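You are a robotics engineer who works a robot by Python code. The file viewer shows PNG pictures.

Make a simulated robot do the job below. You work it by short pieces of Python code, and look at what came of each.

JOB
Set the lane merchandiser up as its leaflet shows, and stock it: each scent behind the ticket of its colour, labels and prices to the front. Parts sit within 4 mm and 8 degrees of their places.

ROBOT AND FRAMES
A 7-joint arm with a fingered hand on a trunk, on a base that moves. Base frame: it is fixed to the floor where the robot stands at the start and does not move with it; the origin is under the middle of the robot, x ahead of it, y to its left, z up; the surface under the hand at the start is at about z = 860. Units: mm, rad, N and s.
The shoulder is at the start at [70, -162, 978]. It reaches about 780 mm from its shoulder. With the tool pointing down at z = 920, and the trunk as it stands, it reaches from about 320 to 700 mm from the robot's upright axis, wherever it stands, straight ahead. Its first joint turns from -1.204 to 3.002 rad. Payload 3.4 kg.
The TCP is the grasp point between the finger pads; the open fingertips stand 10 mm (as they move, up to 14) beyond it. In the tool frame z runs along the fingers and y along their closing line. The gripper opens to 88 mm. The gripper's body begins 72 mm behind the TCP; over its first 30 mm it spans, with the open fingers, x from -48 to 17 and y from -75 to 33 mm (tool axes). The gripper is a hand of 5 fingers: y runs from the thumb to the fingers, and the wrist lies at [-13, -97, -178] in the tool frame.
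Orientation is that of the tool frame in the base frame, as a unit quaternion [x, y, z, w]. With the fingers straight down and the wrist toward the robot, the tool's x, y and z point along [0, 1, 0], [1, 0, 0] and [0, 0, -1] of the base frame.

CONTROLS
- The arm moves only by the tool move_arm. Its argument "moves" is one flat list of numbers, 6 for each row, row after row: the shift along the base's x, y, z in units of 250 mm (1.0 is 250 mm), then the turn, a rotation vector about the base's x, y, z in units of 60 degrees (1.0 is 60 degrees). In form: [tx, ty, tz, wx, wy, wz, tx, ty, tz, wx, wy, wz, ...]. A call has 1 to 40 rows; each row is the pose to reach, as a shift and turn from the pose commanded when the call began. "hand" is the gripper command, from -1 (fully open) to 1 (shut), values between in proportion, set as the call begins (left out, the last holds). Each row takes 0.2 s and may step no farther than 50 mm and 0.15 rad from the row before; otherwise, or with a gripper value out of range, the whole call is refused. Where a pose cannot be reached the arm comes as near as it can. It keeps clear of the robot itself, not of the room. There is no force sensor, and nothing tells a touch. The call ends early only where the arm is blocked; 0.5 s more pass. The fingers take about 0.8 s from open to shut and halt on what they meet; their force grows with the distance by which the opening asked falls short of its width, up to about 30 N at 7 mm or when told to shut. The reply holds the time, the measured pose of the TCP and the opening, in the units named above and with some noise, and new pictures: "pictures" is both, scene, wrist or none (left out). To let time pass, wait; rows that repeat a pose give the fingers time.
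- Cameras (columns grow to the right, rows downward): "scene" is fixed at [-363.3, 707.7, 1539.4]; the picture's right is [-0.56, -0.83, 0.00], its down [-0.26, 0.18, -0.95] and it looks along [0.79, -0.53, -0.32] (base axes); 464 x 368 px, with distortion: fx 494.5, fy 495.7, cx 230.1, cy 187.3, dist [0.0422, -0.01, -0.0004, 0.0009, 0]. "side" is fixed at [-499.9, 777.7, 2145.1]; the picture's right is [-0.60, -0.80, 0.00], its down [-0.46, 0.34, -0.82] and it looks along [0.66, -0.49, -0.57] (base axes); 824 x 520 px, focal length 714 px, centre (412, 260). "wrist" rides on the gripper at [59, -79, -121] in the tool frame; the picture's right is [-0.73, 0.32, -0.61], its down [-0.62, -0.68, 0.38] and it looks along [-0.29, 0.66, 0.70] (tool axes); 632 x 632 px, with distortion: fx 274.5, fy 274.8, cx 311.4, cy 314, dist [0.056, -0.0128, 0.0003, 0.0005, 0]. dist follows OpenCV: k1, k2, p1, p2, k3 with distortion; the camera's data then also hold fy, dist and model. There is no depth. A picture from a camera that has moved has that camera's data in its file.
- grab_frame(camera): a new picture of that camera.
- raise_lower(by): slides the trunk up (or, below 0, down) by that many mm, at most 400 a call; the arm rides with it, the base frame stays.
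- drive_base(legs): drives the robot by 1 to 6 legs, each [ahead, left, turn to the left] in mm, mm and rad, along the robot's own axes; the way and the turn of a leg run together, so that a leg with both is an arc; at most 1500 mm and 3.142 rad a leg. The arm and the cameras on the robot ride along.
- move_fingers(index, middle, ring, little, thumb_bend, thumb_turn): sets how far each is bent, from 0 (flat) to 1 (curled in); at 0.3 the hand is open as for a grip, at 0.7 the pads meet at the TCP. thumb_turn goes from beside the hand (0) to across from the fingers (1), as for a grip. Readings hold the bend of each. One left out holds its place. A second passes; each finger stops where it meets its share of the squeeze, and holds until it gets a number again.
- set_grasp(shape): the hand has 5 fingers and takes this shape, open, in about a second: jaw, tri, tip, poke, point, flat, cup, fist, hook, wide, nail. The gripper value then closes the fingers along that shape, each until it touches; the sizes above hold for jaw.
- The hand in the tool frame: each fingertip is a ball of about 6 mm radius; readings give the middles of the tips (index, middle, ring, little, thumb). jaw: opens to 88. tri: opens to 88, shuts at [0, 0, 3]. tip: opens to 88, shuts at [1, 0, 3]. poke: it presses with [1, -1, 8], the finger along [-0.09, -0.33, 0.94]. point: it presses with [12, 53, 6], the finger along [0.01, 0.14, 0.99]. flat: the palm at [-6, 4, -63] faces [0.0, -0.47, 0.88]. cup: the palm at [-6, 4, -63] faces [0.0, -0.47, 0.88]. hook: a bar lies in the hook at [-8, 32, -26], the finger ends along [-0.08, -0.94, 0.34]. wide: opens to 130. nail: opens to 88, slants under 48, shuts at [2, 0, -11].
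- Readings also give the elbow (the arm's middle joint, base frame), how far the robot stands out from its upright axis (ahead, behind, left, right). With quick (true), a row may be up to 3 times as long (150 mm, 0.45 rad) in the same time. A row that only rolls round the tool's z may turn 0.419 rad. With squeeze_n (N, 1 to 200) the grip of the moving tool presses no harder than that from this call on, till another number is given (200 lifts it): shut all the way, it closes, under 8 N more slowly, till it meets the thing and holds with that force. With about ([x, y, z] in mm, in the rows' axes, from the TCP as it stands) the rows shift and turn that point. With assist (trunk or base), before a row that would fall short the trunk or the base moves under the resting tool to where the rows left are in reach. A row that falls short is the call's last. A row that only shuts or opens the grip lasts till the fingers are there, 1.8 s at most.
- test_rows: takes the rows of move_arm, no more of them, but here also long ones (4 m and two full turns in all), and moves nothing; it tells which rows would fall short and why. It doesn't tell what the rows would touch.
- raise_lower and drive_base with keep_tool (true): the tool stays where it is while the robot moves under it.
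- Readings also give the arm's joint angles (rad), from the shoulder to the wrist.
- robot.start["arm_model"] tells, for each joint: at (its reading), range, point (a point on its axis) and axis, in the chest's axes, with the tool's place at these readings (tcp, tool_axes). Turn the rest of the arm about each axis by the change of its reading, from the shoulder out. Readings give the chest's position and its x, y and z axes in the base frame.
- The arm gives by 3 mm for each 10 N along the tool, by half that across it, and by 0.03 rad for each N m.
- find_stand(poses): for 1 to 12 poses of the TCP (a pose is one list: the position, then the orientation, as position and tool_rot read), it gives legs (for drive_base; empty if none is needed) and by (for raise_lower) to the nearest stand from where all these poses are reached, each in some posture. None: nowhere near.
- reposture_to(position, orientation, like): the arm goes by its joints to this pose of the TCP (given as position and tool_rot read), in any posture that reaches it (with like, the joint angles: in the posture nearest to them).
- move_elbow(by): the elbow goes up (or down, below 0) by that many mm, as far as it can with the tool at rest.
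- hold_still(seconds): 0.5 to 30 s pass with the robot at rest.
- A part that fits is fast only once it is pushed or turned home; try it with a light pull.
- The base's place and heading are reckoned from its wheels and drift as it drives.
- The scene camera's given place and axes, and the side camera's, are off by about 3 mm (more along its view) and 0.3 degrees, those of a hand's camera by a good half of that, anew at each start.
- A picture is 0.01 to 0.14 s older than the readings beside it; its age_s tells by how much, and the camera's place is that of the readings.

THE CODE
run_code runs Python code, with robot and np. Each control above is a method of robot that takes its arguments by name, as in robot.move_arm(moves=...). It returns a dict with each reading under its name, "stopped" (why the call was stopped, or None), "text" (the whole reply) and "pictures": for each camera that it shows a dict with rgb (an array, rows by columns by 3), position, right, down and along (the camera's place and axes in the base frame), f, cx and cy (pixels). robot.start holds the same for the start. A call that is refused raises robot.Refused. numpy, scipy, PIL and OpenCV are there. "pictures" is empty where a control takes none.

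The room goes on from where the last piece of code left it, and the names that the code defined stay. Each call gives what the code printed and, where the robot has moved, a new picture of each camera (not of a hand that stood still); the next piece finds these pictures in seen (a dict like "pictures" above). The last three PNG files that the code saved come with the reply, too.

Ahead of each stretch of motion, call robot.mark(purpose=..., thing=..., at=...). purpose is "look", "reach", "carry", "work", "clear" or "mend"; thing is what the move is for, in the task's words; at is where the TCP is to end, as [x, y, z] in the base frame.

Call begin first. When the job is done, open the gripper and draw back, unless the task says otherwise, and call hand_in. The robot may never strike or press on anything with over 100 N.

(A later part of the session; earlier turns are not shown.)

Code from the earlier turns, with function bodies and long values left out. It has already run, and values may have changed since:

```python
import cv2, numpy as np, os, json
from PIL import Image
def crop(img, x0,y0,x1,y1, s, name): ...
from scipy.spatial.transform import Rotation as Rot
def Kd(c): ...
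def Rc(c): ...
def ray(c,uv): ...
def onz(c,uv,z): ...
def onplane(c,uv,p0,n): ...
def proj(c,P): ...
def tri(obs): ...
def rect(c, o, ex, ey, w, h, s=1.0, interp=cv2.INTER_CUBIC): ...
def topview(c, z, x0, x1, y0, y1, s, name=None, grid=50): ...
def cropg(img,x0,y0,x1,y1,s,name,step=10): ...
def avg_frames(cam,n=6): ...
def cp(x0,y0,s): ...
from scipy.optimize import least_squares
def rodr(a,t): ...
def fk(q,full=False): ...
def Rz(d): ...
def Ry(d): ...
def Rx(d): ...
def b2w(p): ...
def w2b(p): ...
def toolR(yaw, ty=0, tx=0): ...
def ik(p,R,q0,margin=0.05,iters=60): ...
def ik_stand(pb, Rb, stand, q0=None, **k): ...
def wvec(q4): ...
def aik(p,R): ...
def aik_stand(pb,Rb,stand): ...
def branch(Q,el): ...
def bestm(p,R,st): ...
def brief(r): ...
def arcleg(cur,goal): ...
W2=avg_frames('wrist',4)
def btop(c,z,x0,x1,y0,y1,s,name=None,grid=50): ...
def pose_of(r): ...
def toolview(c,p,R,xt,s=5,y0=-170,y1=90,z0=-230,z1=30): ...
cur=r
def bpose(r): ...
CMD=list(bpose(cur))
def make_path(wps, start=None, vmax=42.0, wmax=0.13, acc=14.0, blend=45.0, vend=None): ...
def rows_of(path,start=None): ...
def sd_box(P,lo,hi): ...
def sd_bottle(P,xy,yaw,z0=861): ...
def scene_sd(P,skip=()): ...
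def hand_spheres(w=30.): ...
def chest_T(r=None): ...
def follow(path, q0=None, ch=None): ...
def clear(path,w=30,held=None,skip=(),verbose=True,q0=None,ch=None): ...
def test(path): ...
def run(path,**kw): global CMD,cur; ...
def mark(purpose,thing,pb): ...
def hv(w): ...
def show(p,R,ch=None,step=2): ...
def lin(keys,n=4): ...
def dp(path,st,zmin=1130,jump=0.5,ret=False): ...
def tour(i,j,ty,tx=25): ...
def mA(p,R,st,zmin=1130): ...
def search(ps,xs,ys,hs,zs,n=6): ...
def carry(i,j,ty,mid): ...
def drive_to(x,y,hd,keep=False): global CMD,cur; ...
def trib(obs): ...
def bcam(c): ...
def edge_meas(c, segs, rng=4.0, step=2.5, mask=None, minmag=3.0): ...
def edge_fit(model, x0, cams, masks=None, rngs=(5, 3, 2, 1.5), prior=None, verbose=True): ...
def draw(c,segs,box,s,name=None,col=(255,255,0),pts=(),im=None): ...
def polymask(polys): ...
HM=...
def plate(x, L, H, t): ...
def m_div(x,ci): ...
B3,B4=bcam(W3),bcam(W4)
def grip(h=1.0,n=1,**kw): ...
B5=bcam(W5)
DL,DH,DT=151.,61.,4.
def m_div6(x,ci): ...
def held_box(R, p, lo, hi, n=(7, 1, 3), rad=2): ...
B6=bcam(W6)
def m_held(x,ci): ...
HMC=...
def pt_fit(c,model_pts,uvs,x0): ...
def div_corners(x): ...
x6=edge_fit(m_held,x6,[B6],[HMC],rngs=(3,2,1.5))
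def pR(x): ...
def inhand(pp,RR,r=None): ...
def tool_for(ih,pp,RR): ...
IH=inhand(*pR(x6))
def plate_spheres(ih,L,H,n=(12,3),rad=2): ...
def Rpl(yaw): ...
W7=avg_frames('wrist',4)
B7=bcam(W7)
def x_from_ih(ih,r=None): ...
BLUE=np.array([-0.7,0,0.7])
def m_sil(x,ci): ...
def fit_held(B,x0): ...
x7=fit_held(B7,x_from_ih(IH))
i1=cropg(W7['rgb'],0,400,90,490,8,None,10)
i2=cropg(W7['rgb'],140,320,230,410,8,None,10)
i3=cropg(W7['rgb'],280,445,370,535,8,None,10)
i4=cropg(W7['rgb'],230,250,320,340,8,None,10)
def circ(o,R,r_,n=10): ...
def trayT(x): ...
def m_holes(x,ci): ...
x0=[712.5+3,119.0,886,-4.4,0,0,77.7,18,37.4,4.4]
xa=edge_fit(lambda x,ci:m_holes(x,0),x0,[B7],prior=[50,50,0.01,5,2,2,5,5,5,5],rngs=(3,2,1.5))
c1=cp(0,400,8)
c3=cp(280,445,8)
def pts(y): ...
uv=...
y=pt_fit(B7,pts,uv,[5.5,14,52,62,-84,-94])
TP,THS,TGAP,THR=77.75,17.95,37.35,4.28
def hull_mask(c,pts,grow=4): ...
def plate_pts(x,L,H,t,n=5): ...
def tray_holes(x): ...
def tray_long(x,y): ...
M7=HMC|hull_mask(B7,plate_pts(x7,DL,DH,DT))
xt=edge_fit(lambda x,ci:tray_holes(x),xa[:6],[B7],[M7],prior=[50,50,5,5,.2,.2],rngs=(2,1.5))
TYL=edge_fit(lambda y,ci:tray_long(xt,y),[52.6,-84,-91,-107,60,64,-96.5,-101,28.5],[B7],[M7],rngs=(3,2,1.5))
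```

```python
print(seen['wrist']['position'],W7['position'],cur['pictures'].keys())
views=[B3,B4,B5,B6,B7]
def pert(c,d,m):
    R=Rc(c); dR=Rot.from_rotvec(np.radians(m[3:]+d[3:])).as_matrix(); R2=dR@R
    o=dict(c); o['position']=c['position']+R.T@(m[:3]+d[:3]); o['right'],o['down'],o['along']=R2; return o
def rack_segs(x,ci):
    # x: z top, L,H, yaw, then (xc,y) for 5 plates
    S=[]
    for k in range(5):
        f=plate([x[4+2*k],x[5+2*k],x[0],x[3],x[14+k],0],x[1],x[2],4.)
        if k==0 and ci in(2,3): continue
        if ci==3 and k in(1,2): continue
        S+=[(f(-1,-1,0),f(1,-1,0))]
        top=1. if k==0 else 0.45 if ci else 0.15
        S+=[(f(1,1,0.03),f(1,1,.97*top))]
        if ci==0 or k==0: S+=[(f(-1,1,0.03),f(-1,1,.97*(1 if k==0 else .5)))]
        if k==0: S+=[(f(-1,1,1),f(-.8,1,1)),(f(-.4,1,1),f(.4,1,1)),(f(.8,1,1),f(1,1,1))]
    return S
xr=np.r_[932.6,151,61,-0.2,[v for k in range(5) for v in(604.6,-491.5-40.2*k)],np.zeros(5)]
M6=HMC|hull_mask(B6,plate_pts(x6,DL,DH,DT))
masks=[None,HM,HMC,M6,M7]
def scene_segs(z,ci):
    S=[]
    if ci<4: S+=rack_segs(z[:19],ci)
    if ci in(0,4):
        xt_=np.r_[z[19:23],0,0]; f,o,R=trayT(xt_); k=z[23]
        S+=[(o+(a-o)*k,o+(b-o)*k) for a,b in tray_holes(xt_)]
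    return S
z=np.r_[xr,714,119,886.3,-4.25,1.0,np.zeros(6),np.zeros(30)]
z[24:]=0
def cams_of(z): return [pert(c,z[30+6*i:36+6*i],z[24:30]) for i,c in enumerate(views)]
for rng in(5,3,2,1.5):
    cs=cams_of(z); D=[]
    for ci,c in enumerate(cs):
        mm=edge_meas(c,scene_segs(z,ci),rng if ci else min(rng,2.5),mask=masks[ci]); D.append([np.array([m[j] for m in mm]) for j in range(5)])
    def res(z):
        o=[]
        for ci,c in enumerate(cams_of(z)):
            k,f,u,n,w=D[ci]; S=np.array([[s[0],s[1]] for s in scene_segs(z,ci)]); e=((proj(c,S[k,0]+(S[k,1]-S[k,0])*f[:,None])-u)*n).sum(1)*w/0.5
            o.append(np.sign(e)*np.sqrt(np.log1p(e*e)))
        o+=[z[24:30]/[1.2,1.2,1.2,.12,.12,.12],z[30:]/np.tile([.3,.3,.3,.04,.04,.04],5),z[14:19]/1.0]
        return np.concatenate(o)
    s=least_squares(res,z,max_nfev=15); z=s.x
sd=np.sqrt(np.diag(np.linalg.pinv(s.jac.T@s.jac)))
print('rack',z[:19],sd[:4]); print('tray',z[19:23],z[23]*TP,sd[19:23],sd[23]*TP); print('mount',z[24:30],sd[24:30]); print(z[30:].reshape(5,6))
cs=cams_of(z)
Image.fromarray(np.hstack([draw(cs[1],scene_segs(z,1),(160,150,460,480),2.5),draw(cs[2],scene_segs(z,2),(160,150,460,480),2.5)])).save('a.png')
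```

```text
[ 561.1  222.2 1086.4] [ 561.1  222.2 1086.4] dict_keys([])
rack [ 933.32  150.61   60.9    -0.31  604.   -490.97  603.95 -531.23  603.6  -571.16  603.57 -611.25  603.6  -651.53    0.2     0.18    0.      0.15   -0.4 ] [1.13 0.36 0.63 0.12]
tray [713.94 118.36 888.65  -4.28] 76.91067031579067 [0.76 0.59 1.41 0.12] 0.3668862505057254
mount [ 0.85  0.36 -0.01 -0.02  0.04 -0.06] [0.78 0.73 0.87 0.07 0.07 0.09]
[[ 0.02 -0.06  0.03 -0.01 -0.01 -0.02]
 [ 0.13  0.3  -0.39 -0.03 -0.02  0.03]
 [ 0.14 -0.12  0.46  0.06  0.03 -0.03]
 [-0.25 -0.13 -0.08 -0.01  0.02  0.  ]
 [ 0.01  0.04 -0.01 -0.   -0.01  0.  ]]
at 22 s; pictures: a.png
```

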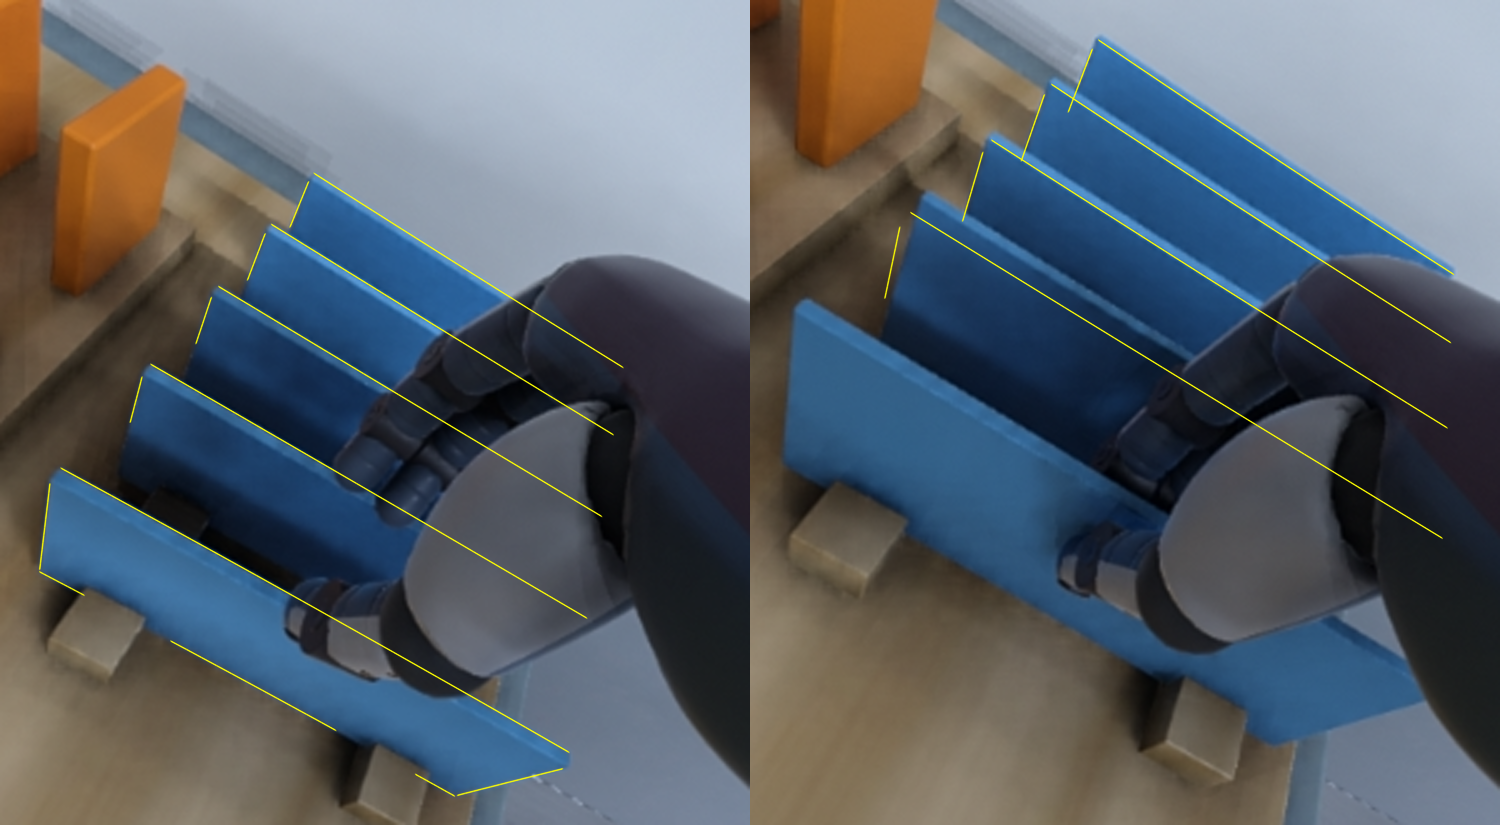

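```python
DL,DH,DT=150.2,60.6,4.0; VC=-15.4
PLACED=[]   # point lists in the tray frame of parts that hide edges
def fit_tray(B,x0,mask,verbose=True,big=True):
    f,o,R=trayT(x0); m=mask.copy()
    for pts_ in PLACED: m|=hull_mask(B,[o+R@p for p in pts_],4)
    x=np.array(x0,float)
    if big: x=edge_fit(lambda x,ci:tray_holes(x)+tray_long(x,TYL),x,[B],[m],prior=[5,5,2,2,.2,.2],rngs=(6,4),verbose=False)
    x0=x.copy(); x0[4:6]=0
    return edge_fit(lambda x,ci:tray_holes(x)+tray_long(x,TYL),x0,[B],[m],prior=[50,50,5,5,.25,.25],rngs=(3,2,1.5),verbose=verbose)
def rel(xp,xt):
    f,o,R=trayT(xt); pp,RR=pR(xp); return R.T@(pp-o),R.T@RR
def correct(xp,xt,p_des,R_des):
    f,o,R=trayT(xt); pp,RR=pR(xp); dR=R@R_des@RR.T
    return o+R@np.array(p_des,float)+dR@(CMD[0]-pp), dR@CMD[1]
def div_report(xp,xt,j):
    p,R=rel(xp,xt); u0=(j-2)*TP
    a=p+R@[DL/2,0,-DH]; b=p+R@[-DL/2,0,-DH]
    print('rear bottom du %.2f v %.2f z %.2f | front bottom du %.2f v %.2f z %.2f | dv %.2f top du %.2f'%(a[0]-u0,a[1],a[2],b[0]-u0,b[1],b[2],(a[1]+b[1])/2-VC,p[0]-u0), 'angles',Rot.from_matrix(Rz(-90)@R).as_euler('ZXY',degrees=True).round(2))
def div_measure(j,name='a.png',box=(60,200,480,560),s=3.5):
    global XT,XP,IH,Bc
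    Bc=bcam(avg_frames('wrist',4)); XP=fit_held(Bc,x_from_ih(IH)); IH=inhand(*pR(XP))
    XT=fit_tray(Bc,XT,HMC|hull_mask(Bc,plate_pts(XP,DL,DH,DT))); div_report(XP,XT,j)
    print('  ih',IH[0].round(1),Rot.from_matrix(IH[1]@np.diag([1,-1,-1])).as_euler('ZXY',degrees=True).round(2),cur['fingertips'])
    draw(Bc,m_held(XP,0)+tray_holes(XT)+tray_long(XT,TYL),box,s,name)
XT=xt.copy(); IH=inhand(*pR(x7)); div_measure(2)
pT,RT=correct(XP,XT,[0,VC,DH+26],Rz(90)); print(pT)
path=make_path([(pT,RT)],acc=10); clear(path,4,skip=('top',))
run(path); div_measure(2)
```

```text
fit [ 709.24   98.89 1000.94   88.97   -3.04   -0.01] sd [0.06 0.11 0.05 0.08 0.06 0.07] n 150 med 0.05
fit [715.1  119.16 886.41  -4.26   0.04   0.11] sd [0.03 0.02 0.04 0.02 0.06 0.05] n 603 med 0.06
rear bottom du -5.46 v 54.56 z 53.98 | front bottom du 2.99 v -95.40 z 54.06 | dv -5.02 top du -4.56 angles [ 3.23 -3.15  0.03]
  ih [  5.2   7.1 -17.2] [ 13.08  10.   -15.32] [[5.1, 6.3, 2.2], [-9.5, 3.6, 3.5], [-23.0, 1.1, -0.3], [-35.2, 1.2, -10.7], [-0.1, -4.7, 0.6]]
[712.94 103.98 952.75]
rows 4 clear: arm-yel1 41@3, hand-yel1 44@1, hand-pink1 107@3, hand-green1 152@2, arm-green1 160@3, hand-wall 172@3
  min margin 0.46, max dq 0.03 q end [ 1.57  0.41 -1.92  1.94  0.47 -0.96  1.79] elbow [ 511. -198. 1183.]
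t 22.9 stop None b [711.7 102.4 953.5] err [-1.2 -1.6  0.7] [-0.19 -0.26  0.08] w 0.2 q [ 1.56  0.41 -1.9   1.95  0.47 -0.97  1.77] el [ 510. -199. 1180.] ch 1194.4
fit [714.37 104.14 972.44  85.58  -0.34   0.91] sd [0.05 0.11 0.05 0.09 0.05 0.08] n 151 med 0.04
fit [714.87 118.44 886.51  -4.17  -0.04   0.05] sd [0.03 0.02 0.04 0.02 0.05 0.03] n 622 med 0.09
rear bottom du 1.21 v 59.81 z 24.19 | front bottom du 0.54 v -90.37 z 26.48 | dv 0.12 top du 0.46 angles [-0.25 -0.39  0.87]
  ih [  5.4   7.  -17. ] [ 13.38   9.84 -16.12] [[5.1, 6.3, 2.2], [-9.5, 3.6, 3.5], [-23.0, 1.1, -0.3], [-35.2, 1.2, -10.7], [-0.1, -4.7, 0.6]]
at 23 s; pictures: scene, wrist, side, a.png
```

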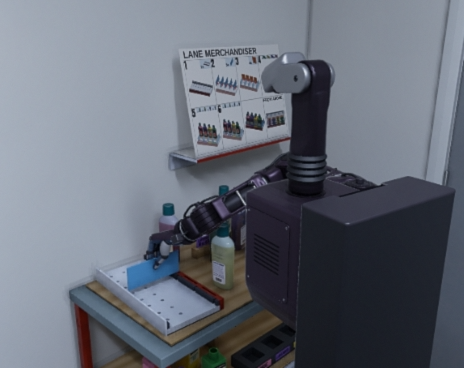

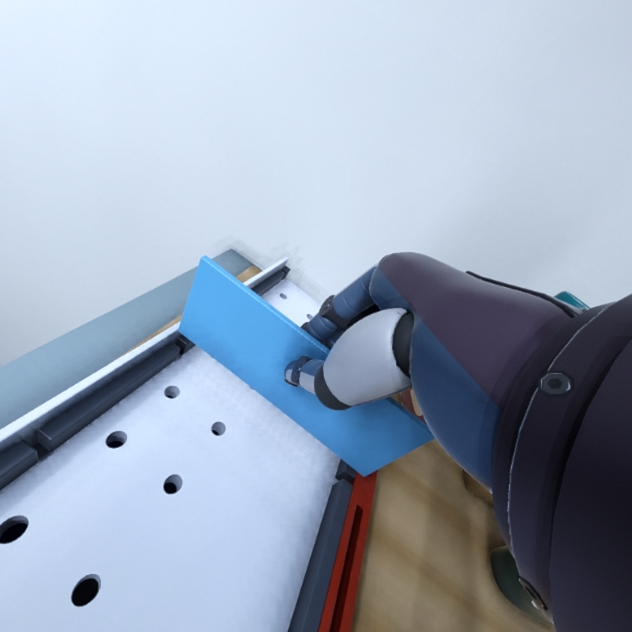

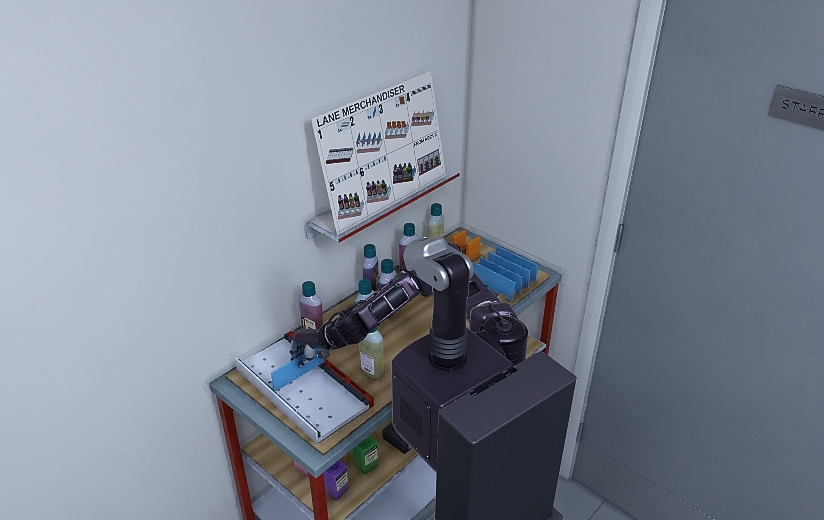

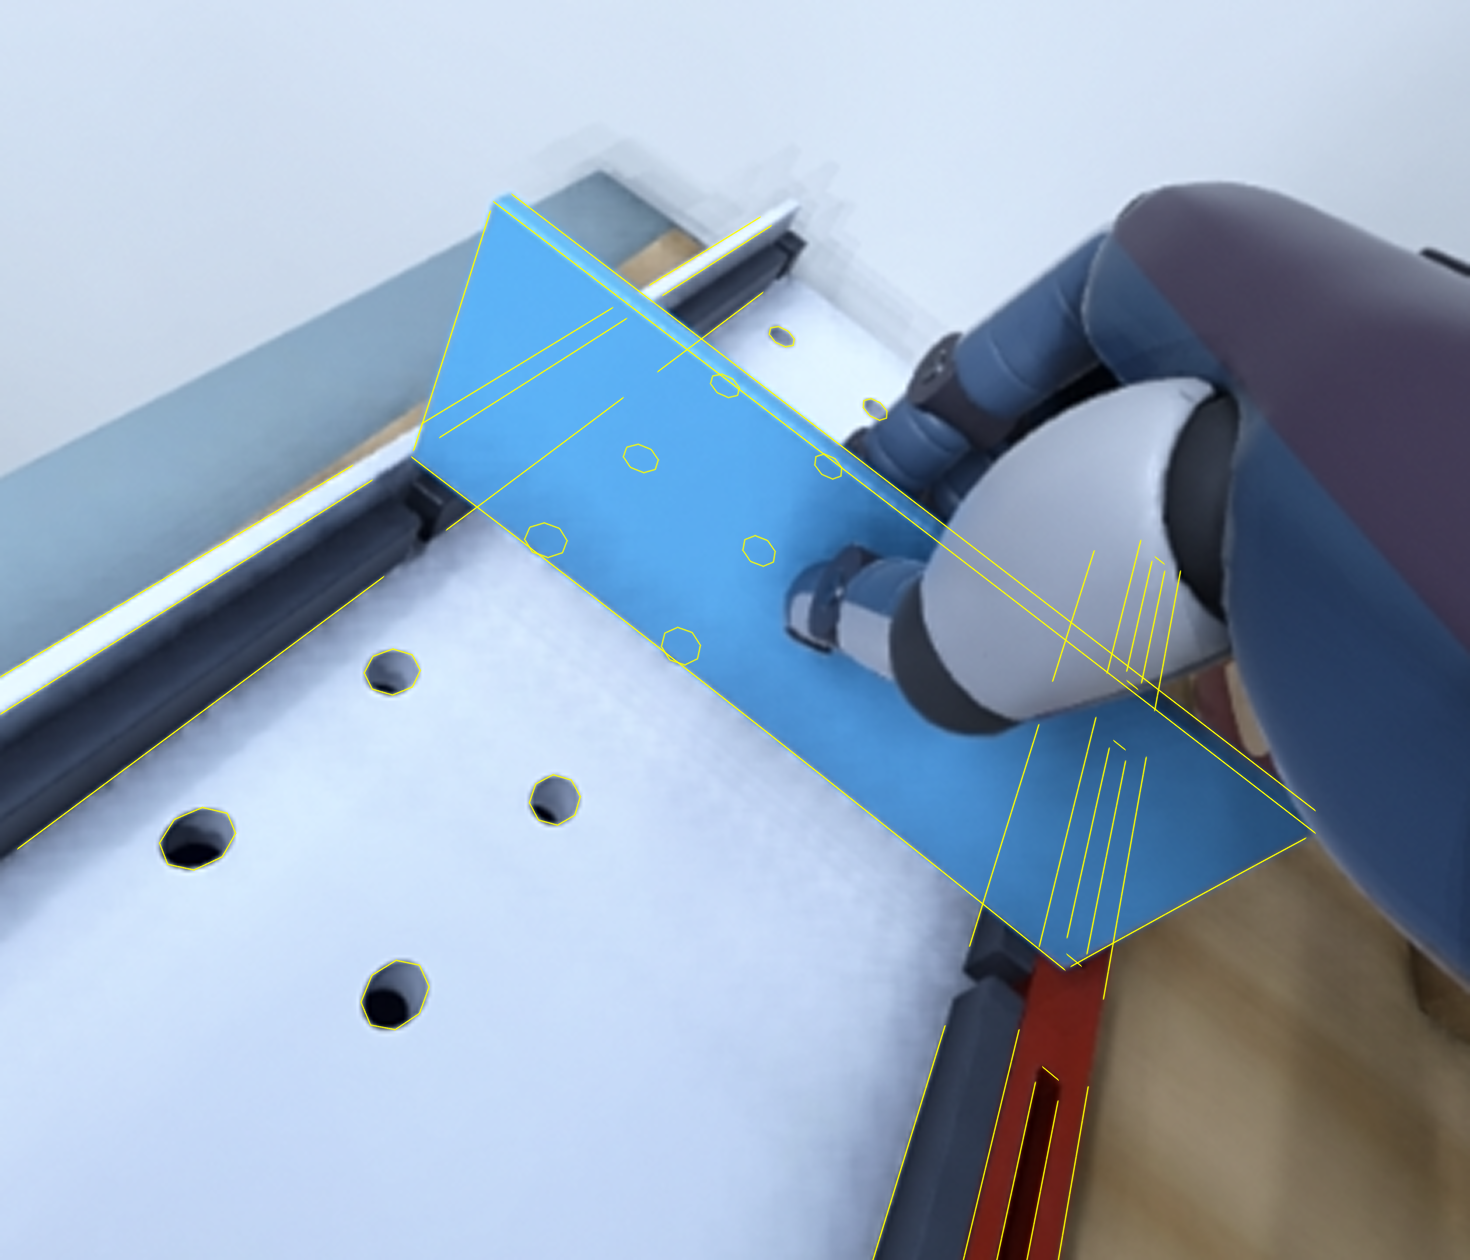

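```python
pT,RT=correct(XP,XT,[0,VC,DH+16.5],Rz(90))
run(make_path([(pT,RT)],acc=6)); div_measure(2,box=(140,280,420,520),s=5)
```

```text
t 24.0 stop None b [711.6 100.1 945.3] err [-0.7 -3.2  1.4] [ 0.1  -0.1  -0.38] w 0.2 q [ 1.52  0.42 -1.89  1.94  0.45 -0.96  1.78] el [ 509. -204. 1171.] ch 1193.3
fit [713.68 100.32 964.42  85.91  -0.11  -3.9 ] sd [0.06 0.1  0.05 0.08 0.05 0.07] n 154 med 0.03
fit [715.02 118.65 885.55  -4.2   -0.08   0.07] sd [0.03 0.03 0.04 0.02 0.05 0.03] n 625 med 0.09
rear bottom du -0.07 v 60.65 z 23.60 | front bottom du 0.26 v -89.19 z 13.18 | dv 1.13 top du -0.09 angles [ 0.12 -0.18 -3.98]
  ih [  4.5   6.3 -17.6] [ 12.75   9.66 -12.35] [[5.1, 6.3, 2.2], [-9.5, 3.6, 3.5], [-23.0, 1.1, -0.3], [-35.2, 1.2, -10.7], [-0.1, -4.7, 0.6]]
at 24 s; pictures: scene, wrist, side, a.png
```

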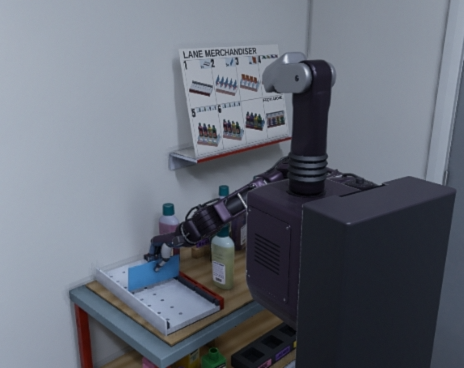

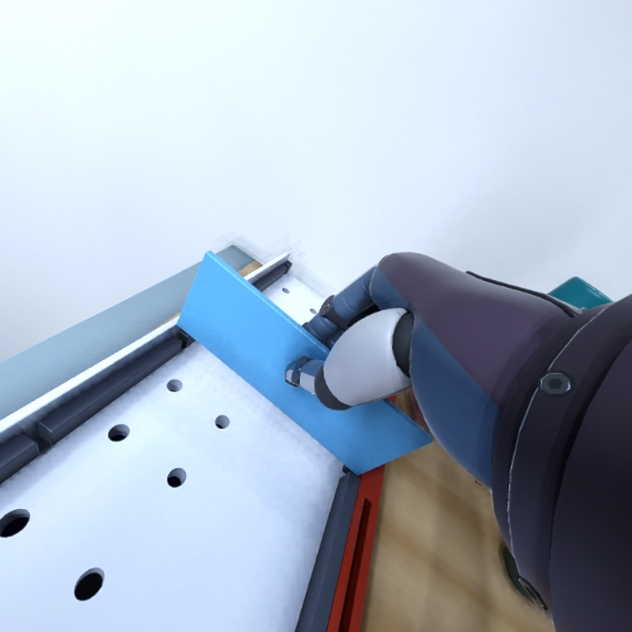

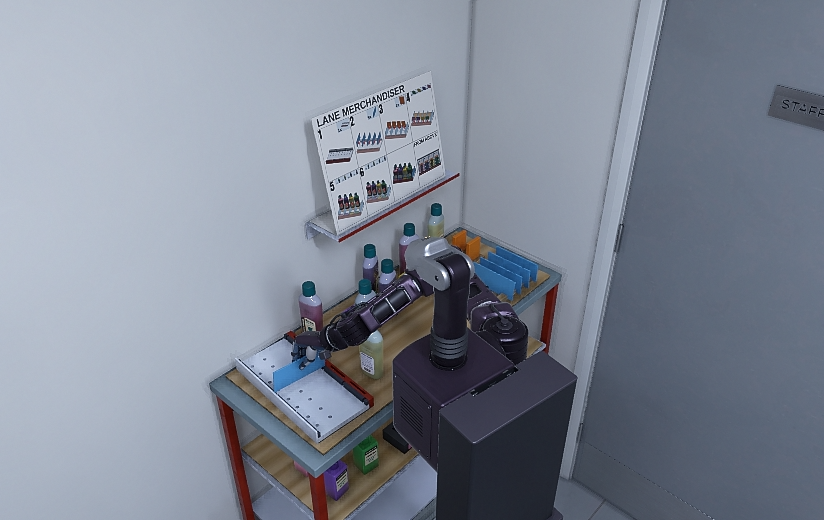

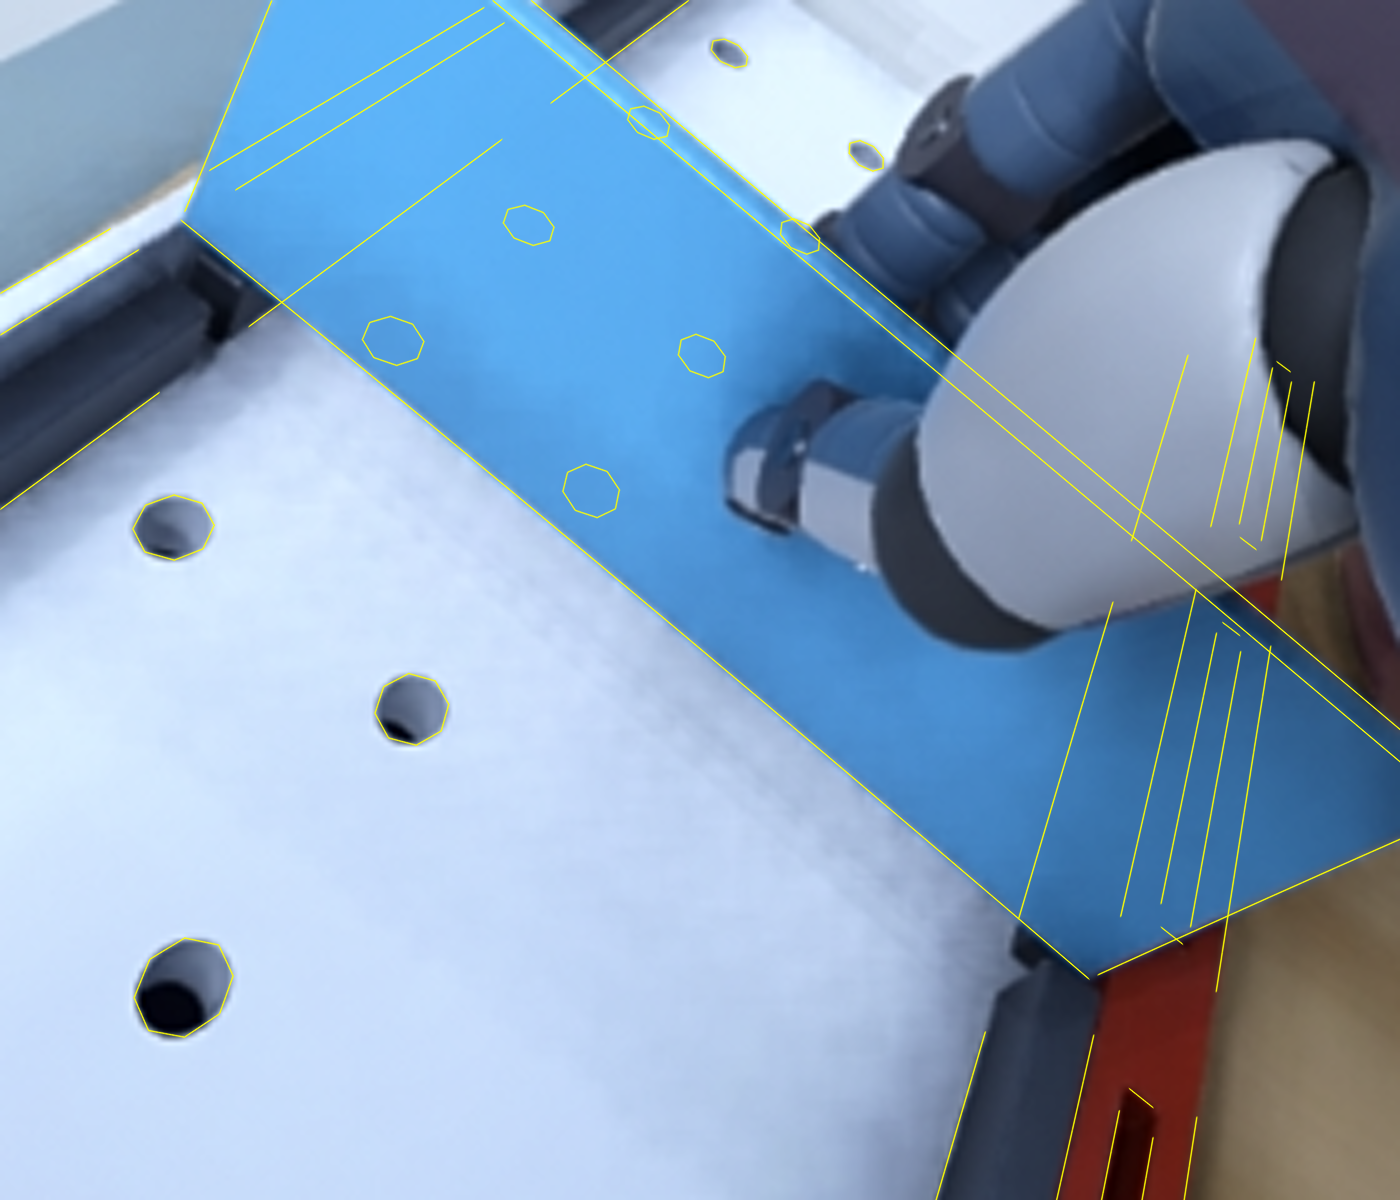

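```python
def div_goal(j,vf,zf,pitch,du=0.):
    # pose of the divider from its front bottom corner; pitch<0: rear end higher
    R=Rz(90)@Ry(pitch); return np.array([(j-2)*TP+du,vf,zf])-R@[-DL/2,0,-DH],R
A=correct(XP,XT,*div_goal(2,-90.9,13.6,-4.0)); Bq=correct(XP,XT,*div_goal(2,-90.9,12.5,-1.5))
run([A,A]+make_path([Bq],start=A,acc=4)); div_measure(2,box=(140,280,420,520),s=5)
```

```text
t 25.5 stop None b [711.9 100.8 943.6] err [-0.4 -2.6  3.6] [ 0.44 -0.22 -0.39] w 0.2 q [ 1.54  0.39 -1.92  1.93  0.47 -0.98  1.78] el [ 512. -195. 1177.] ch 1195.7
fit [711.68  98.45 962.43  85.88  -1.5   -5.98] sd [0.07 0.1  0.05 0.08 0.05 0.07] n 152 med 0.03
fit [714.6  118.64 886.04  -4.25   0.05   0.09] sd [0.03 0.02 0.04 0.02 0.05 0.03] n 635 med 0.09
rear bottom du -0.27 v 60.68 z 23.91 | front bottom du 0.50 v -88.72 z 8.39 | dv 1.38 top du -1.53 angles [ 0.13 -1.58 -5.93]
  ih [  1.5   3.5 -18.6] [12.29  8.25 -8.08] [[5.1, 5.1, 3.5], [-10.3, 2.1, 3.4], [-23.0, 1.1, -0.3], [-34.8, 0.6, -11.3], [-0.6, -5.9, 2.8]]
at 25 s; pictures: scene, wrist, side, a.png
```

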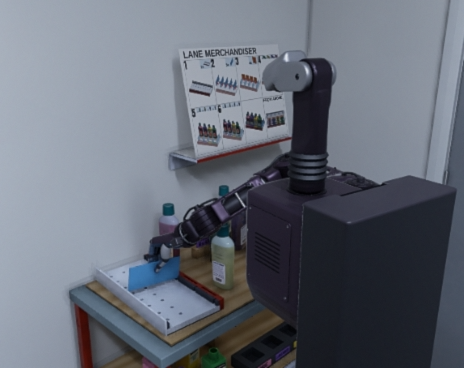

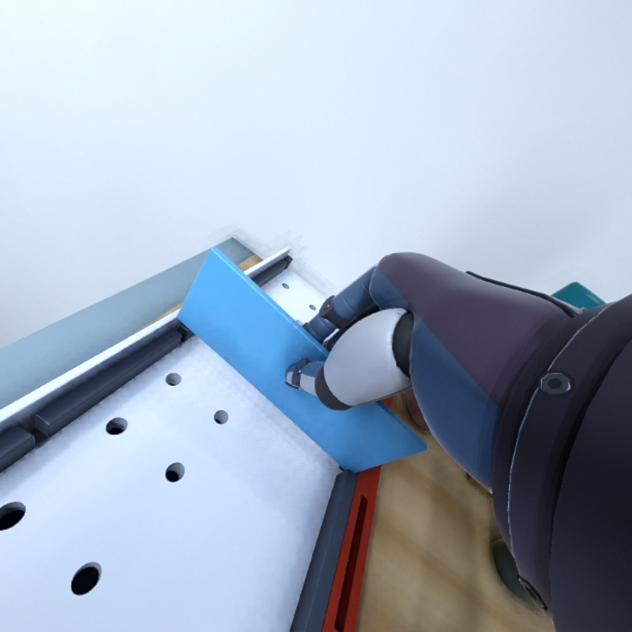

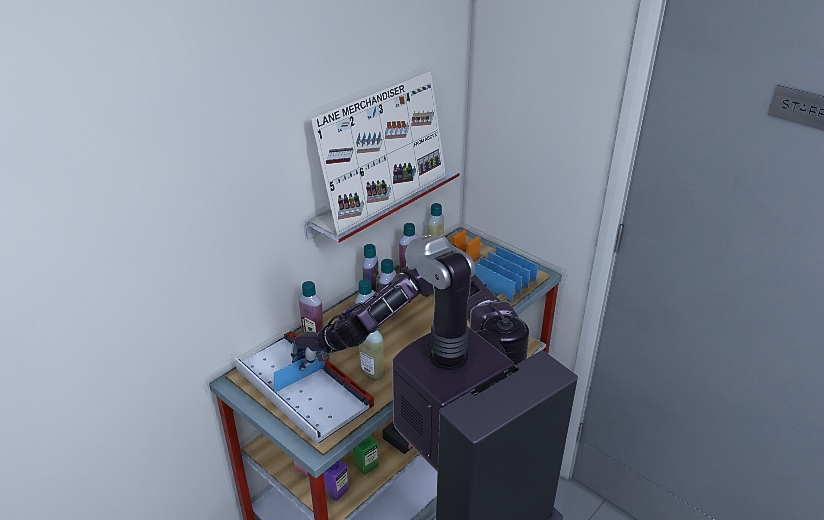

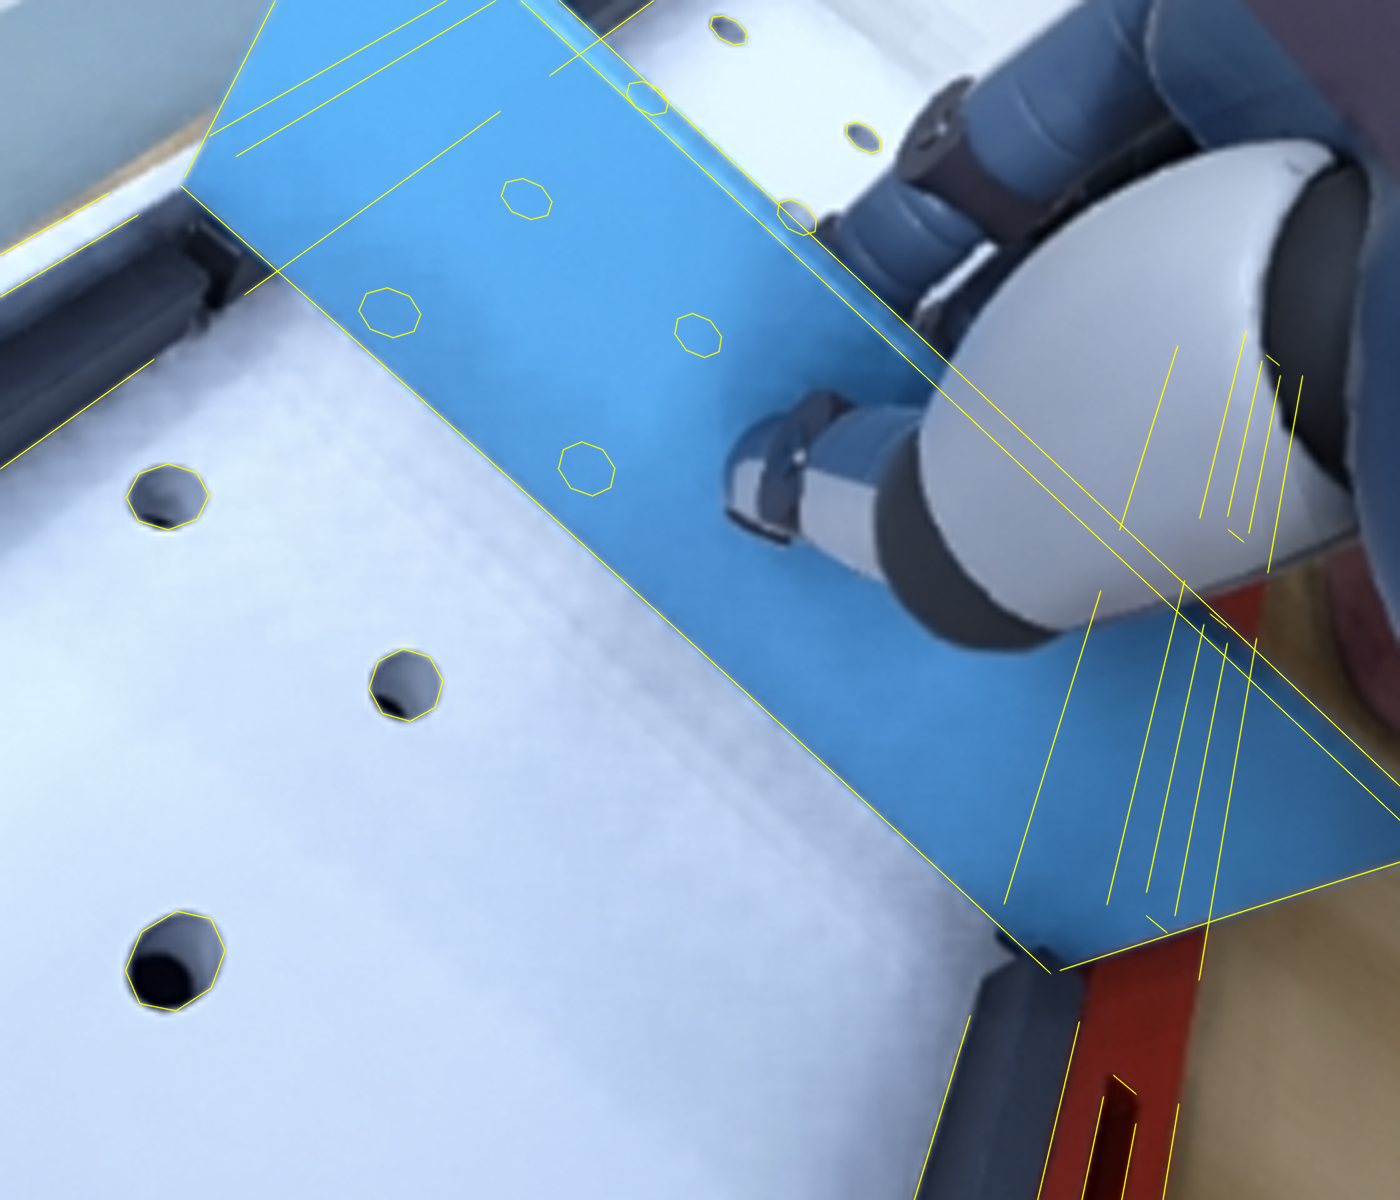

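```python
mark('mend','first divider',[711,101,930])
A=correct(XP,XT,*div_goal(2,-88.9,11.3,-7.3,0.2)); Bq=correct(XP,XT,*div_goal(2,-89.6,11.3,-7.3,0.2))
run(make_path([A],acc=5)+[Bq]); div_measure(2,box=(140,280,420,520),s=5)
```

```text
t 26.6 stop None b [712.7 100.7 945.9] err [-0.6 -0.7  1.2] [-0.1   0.13 -0.07] w 0.2 q [ 1.56  0.41 -1.92  1.92  0.52 -0.94  1.76] el [ 514. -199. 1182.] ch 1195.9
fit [712.51 100.36 964.32  86.06  -0.16  -4.42] sd [0.06 0.1  0.05 0.07 0.05 0.07] n 154 med 0.03
fit [713.88 119.21 885.81  -4.15   0.07   0.06] sd [0.03 0.02 0.04 0.02 0.06 0.03] n 636 med 0.09
rear bottom du -0.17 v 60.68 z 23.81 | front bottom du 0.43 v -89.08 z 12.40 | dv 1.20 top du -0.09 angles [ 0.22 -0.22 -4.35]
  ih [  3.8   3.1 -17.7] [ 12.17   7.7  -10.43] [[5.1, 5.1, 3.5], [-10.3, 2.1, 3.4], [-23.0, 1.1, -0.3], [-34.8, 0.6, -11.3], [0.6, -5.9, 2.3]]
at 27 s; pictures: scene, wrist, side, a.png
```

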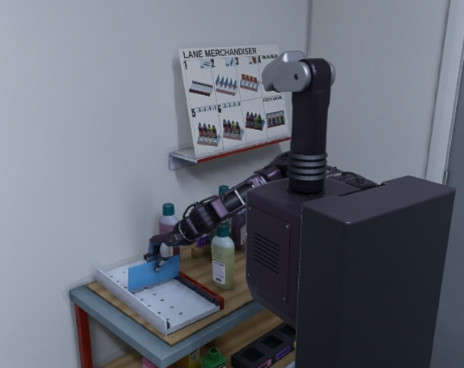

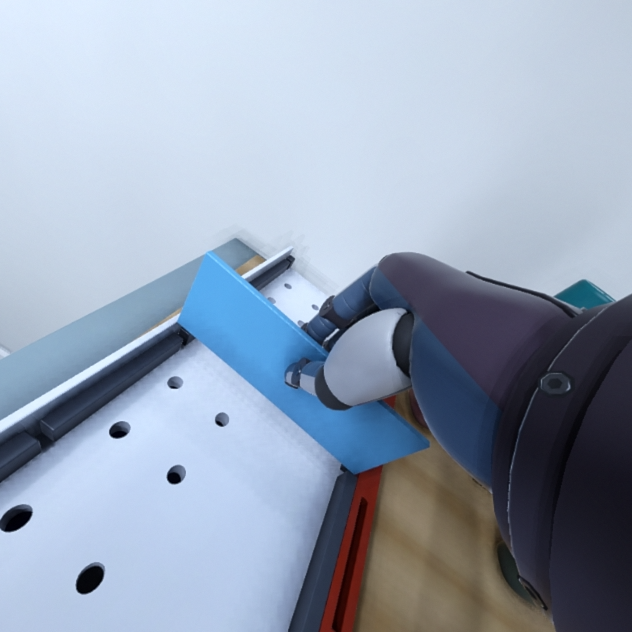

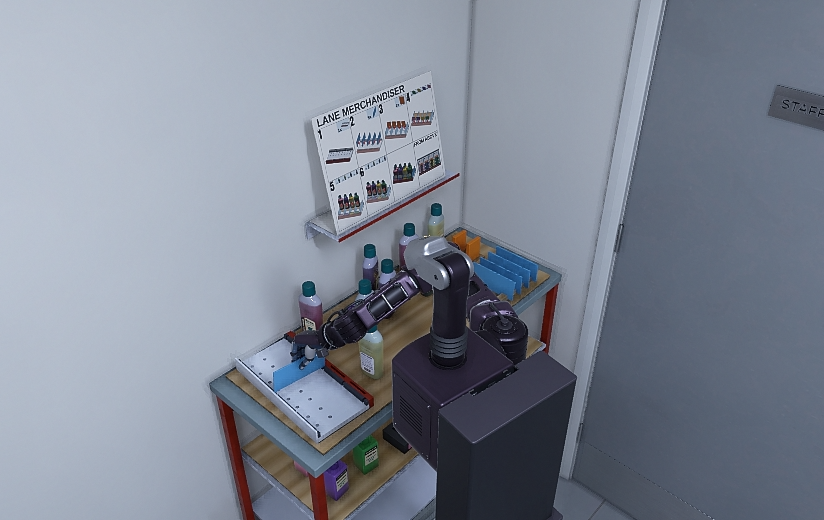

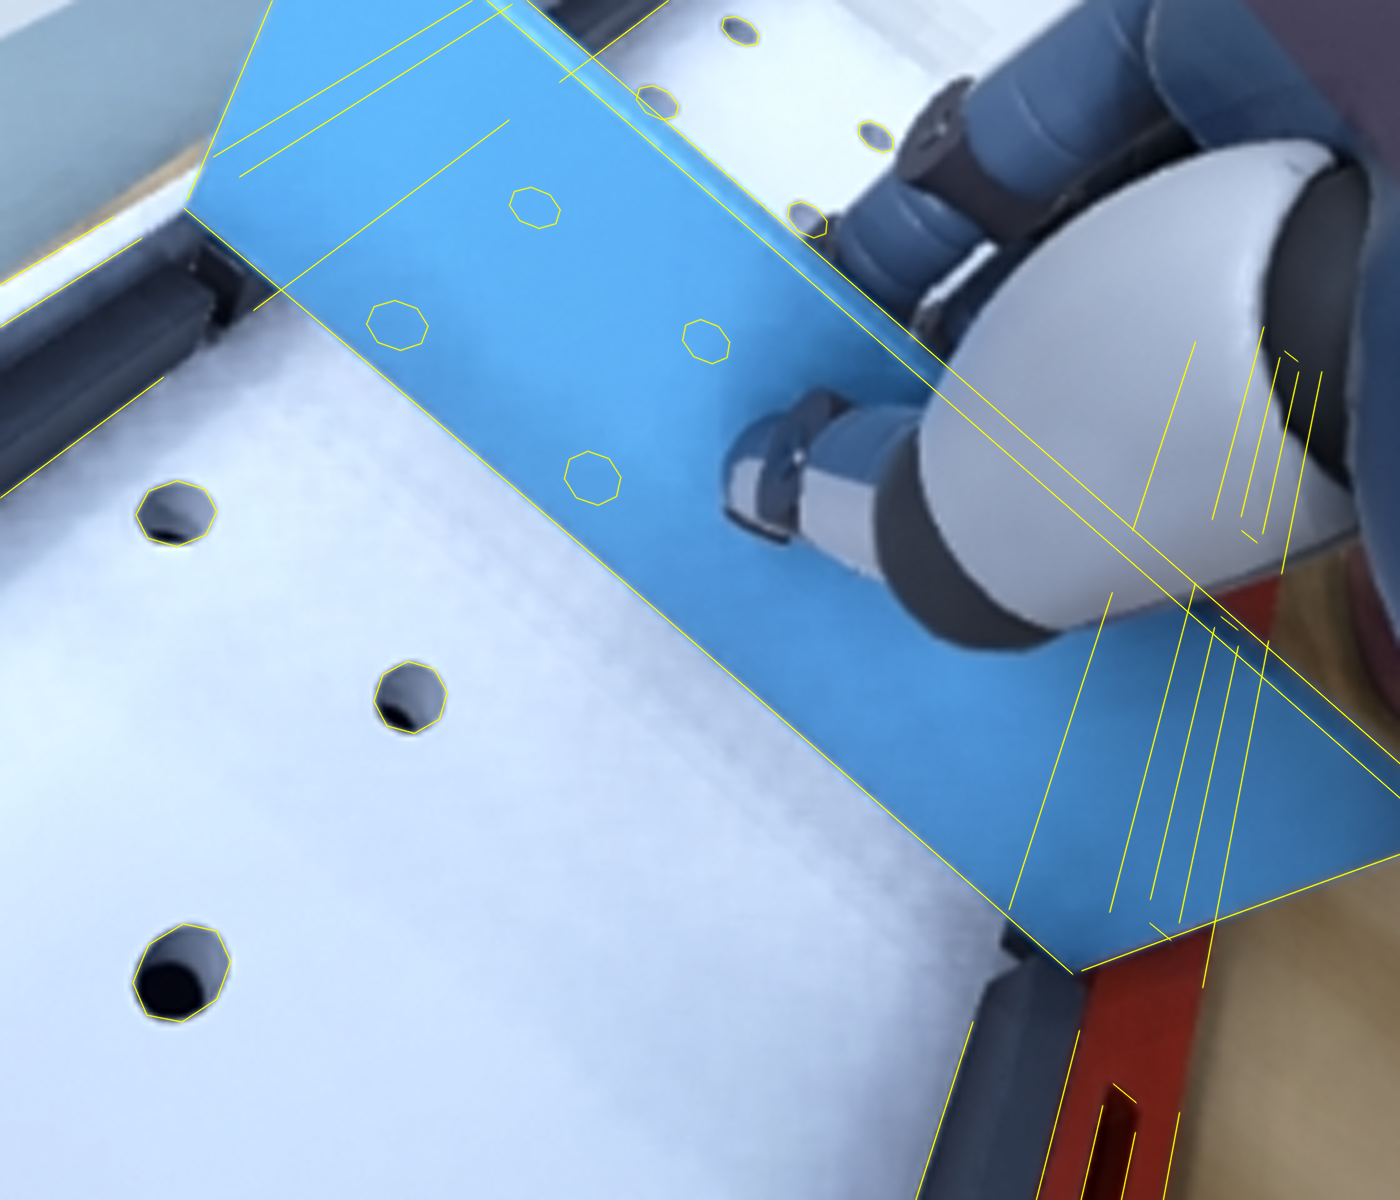

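```python
def nudge(du=0,dv=0,dz=0,**kw):
    R=trayT(XT)[2]; g=(CMD[0]+R@np.array([du,dv,dz],float),CMD[1]); return run(make_path([g],acc=kw.pop('acc',5),vmax=kw.pop('vmax',10)),**kw)
nudge(0,-1.7,0.8); div_measure(2,box=(140,280,420,520),s=5)
```

```text
t 27.2 stop None b [712.6 100.2 946.3] err [-0.6  0.5  0.8] [-0.02  0.05 -0.08] w 0.2 q [ 1.56  0.41 -1.91  1.92  0.52 -0.94  1.76] el [ 511. -197. 1184.] ch 1195.9
fit [712.28 100.53 964.6   86.34  -0.89  -2.99] sd [0.06 0.1  0.05 0.07 0.05 0.08] n 152 med 0.03
fit [713.95 119.19 885.72  -4.12   0.05   0.04] sd [0.03 0.02 0.04 0.02 0.06 0.03] n 638 med 0.09
rear bottom du -0.09 v 59.45 z 22.23 | front bottom du 1.24 v -90.55 z 14.53 | dv -0.15 top du -0.39 angles [ 0.46 -0.94 -2.94]
  ih [  4.5   3.1 -17.5] [ 11.73   7.14 -11.89] [[5.1, 5.1, 3.5], [-10.3, 2.1, 3.4], [-23.0, 1.1, -0.3], [-34.8, 0.6, -11.3], [0.6, -5.9, 2.3]]
at 27 s; pictures: scene, wrist, side, a.png
```

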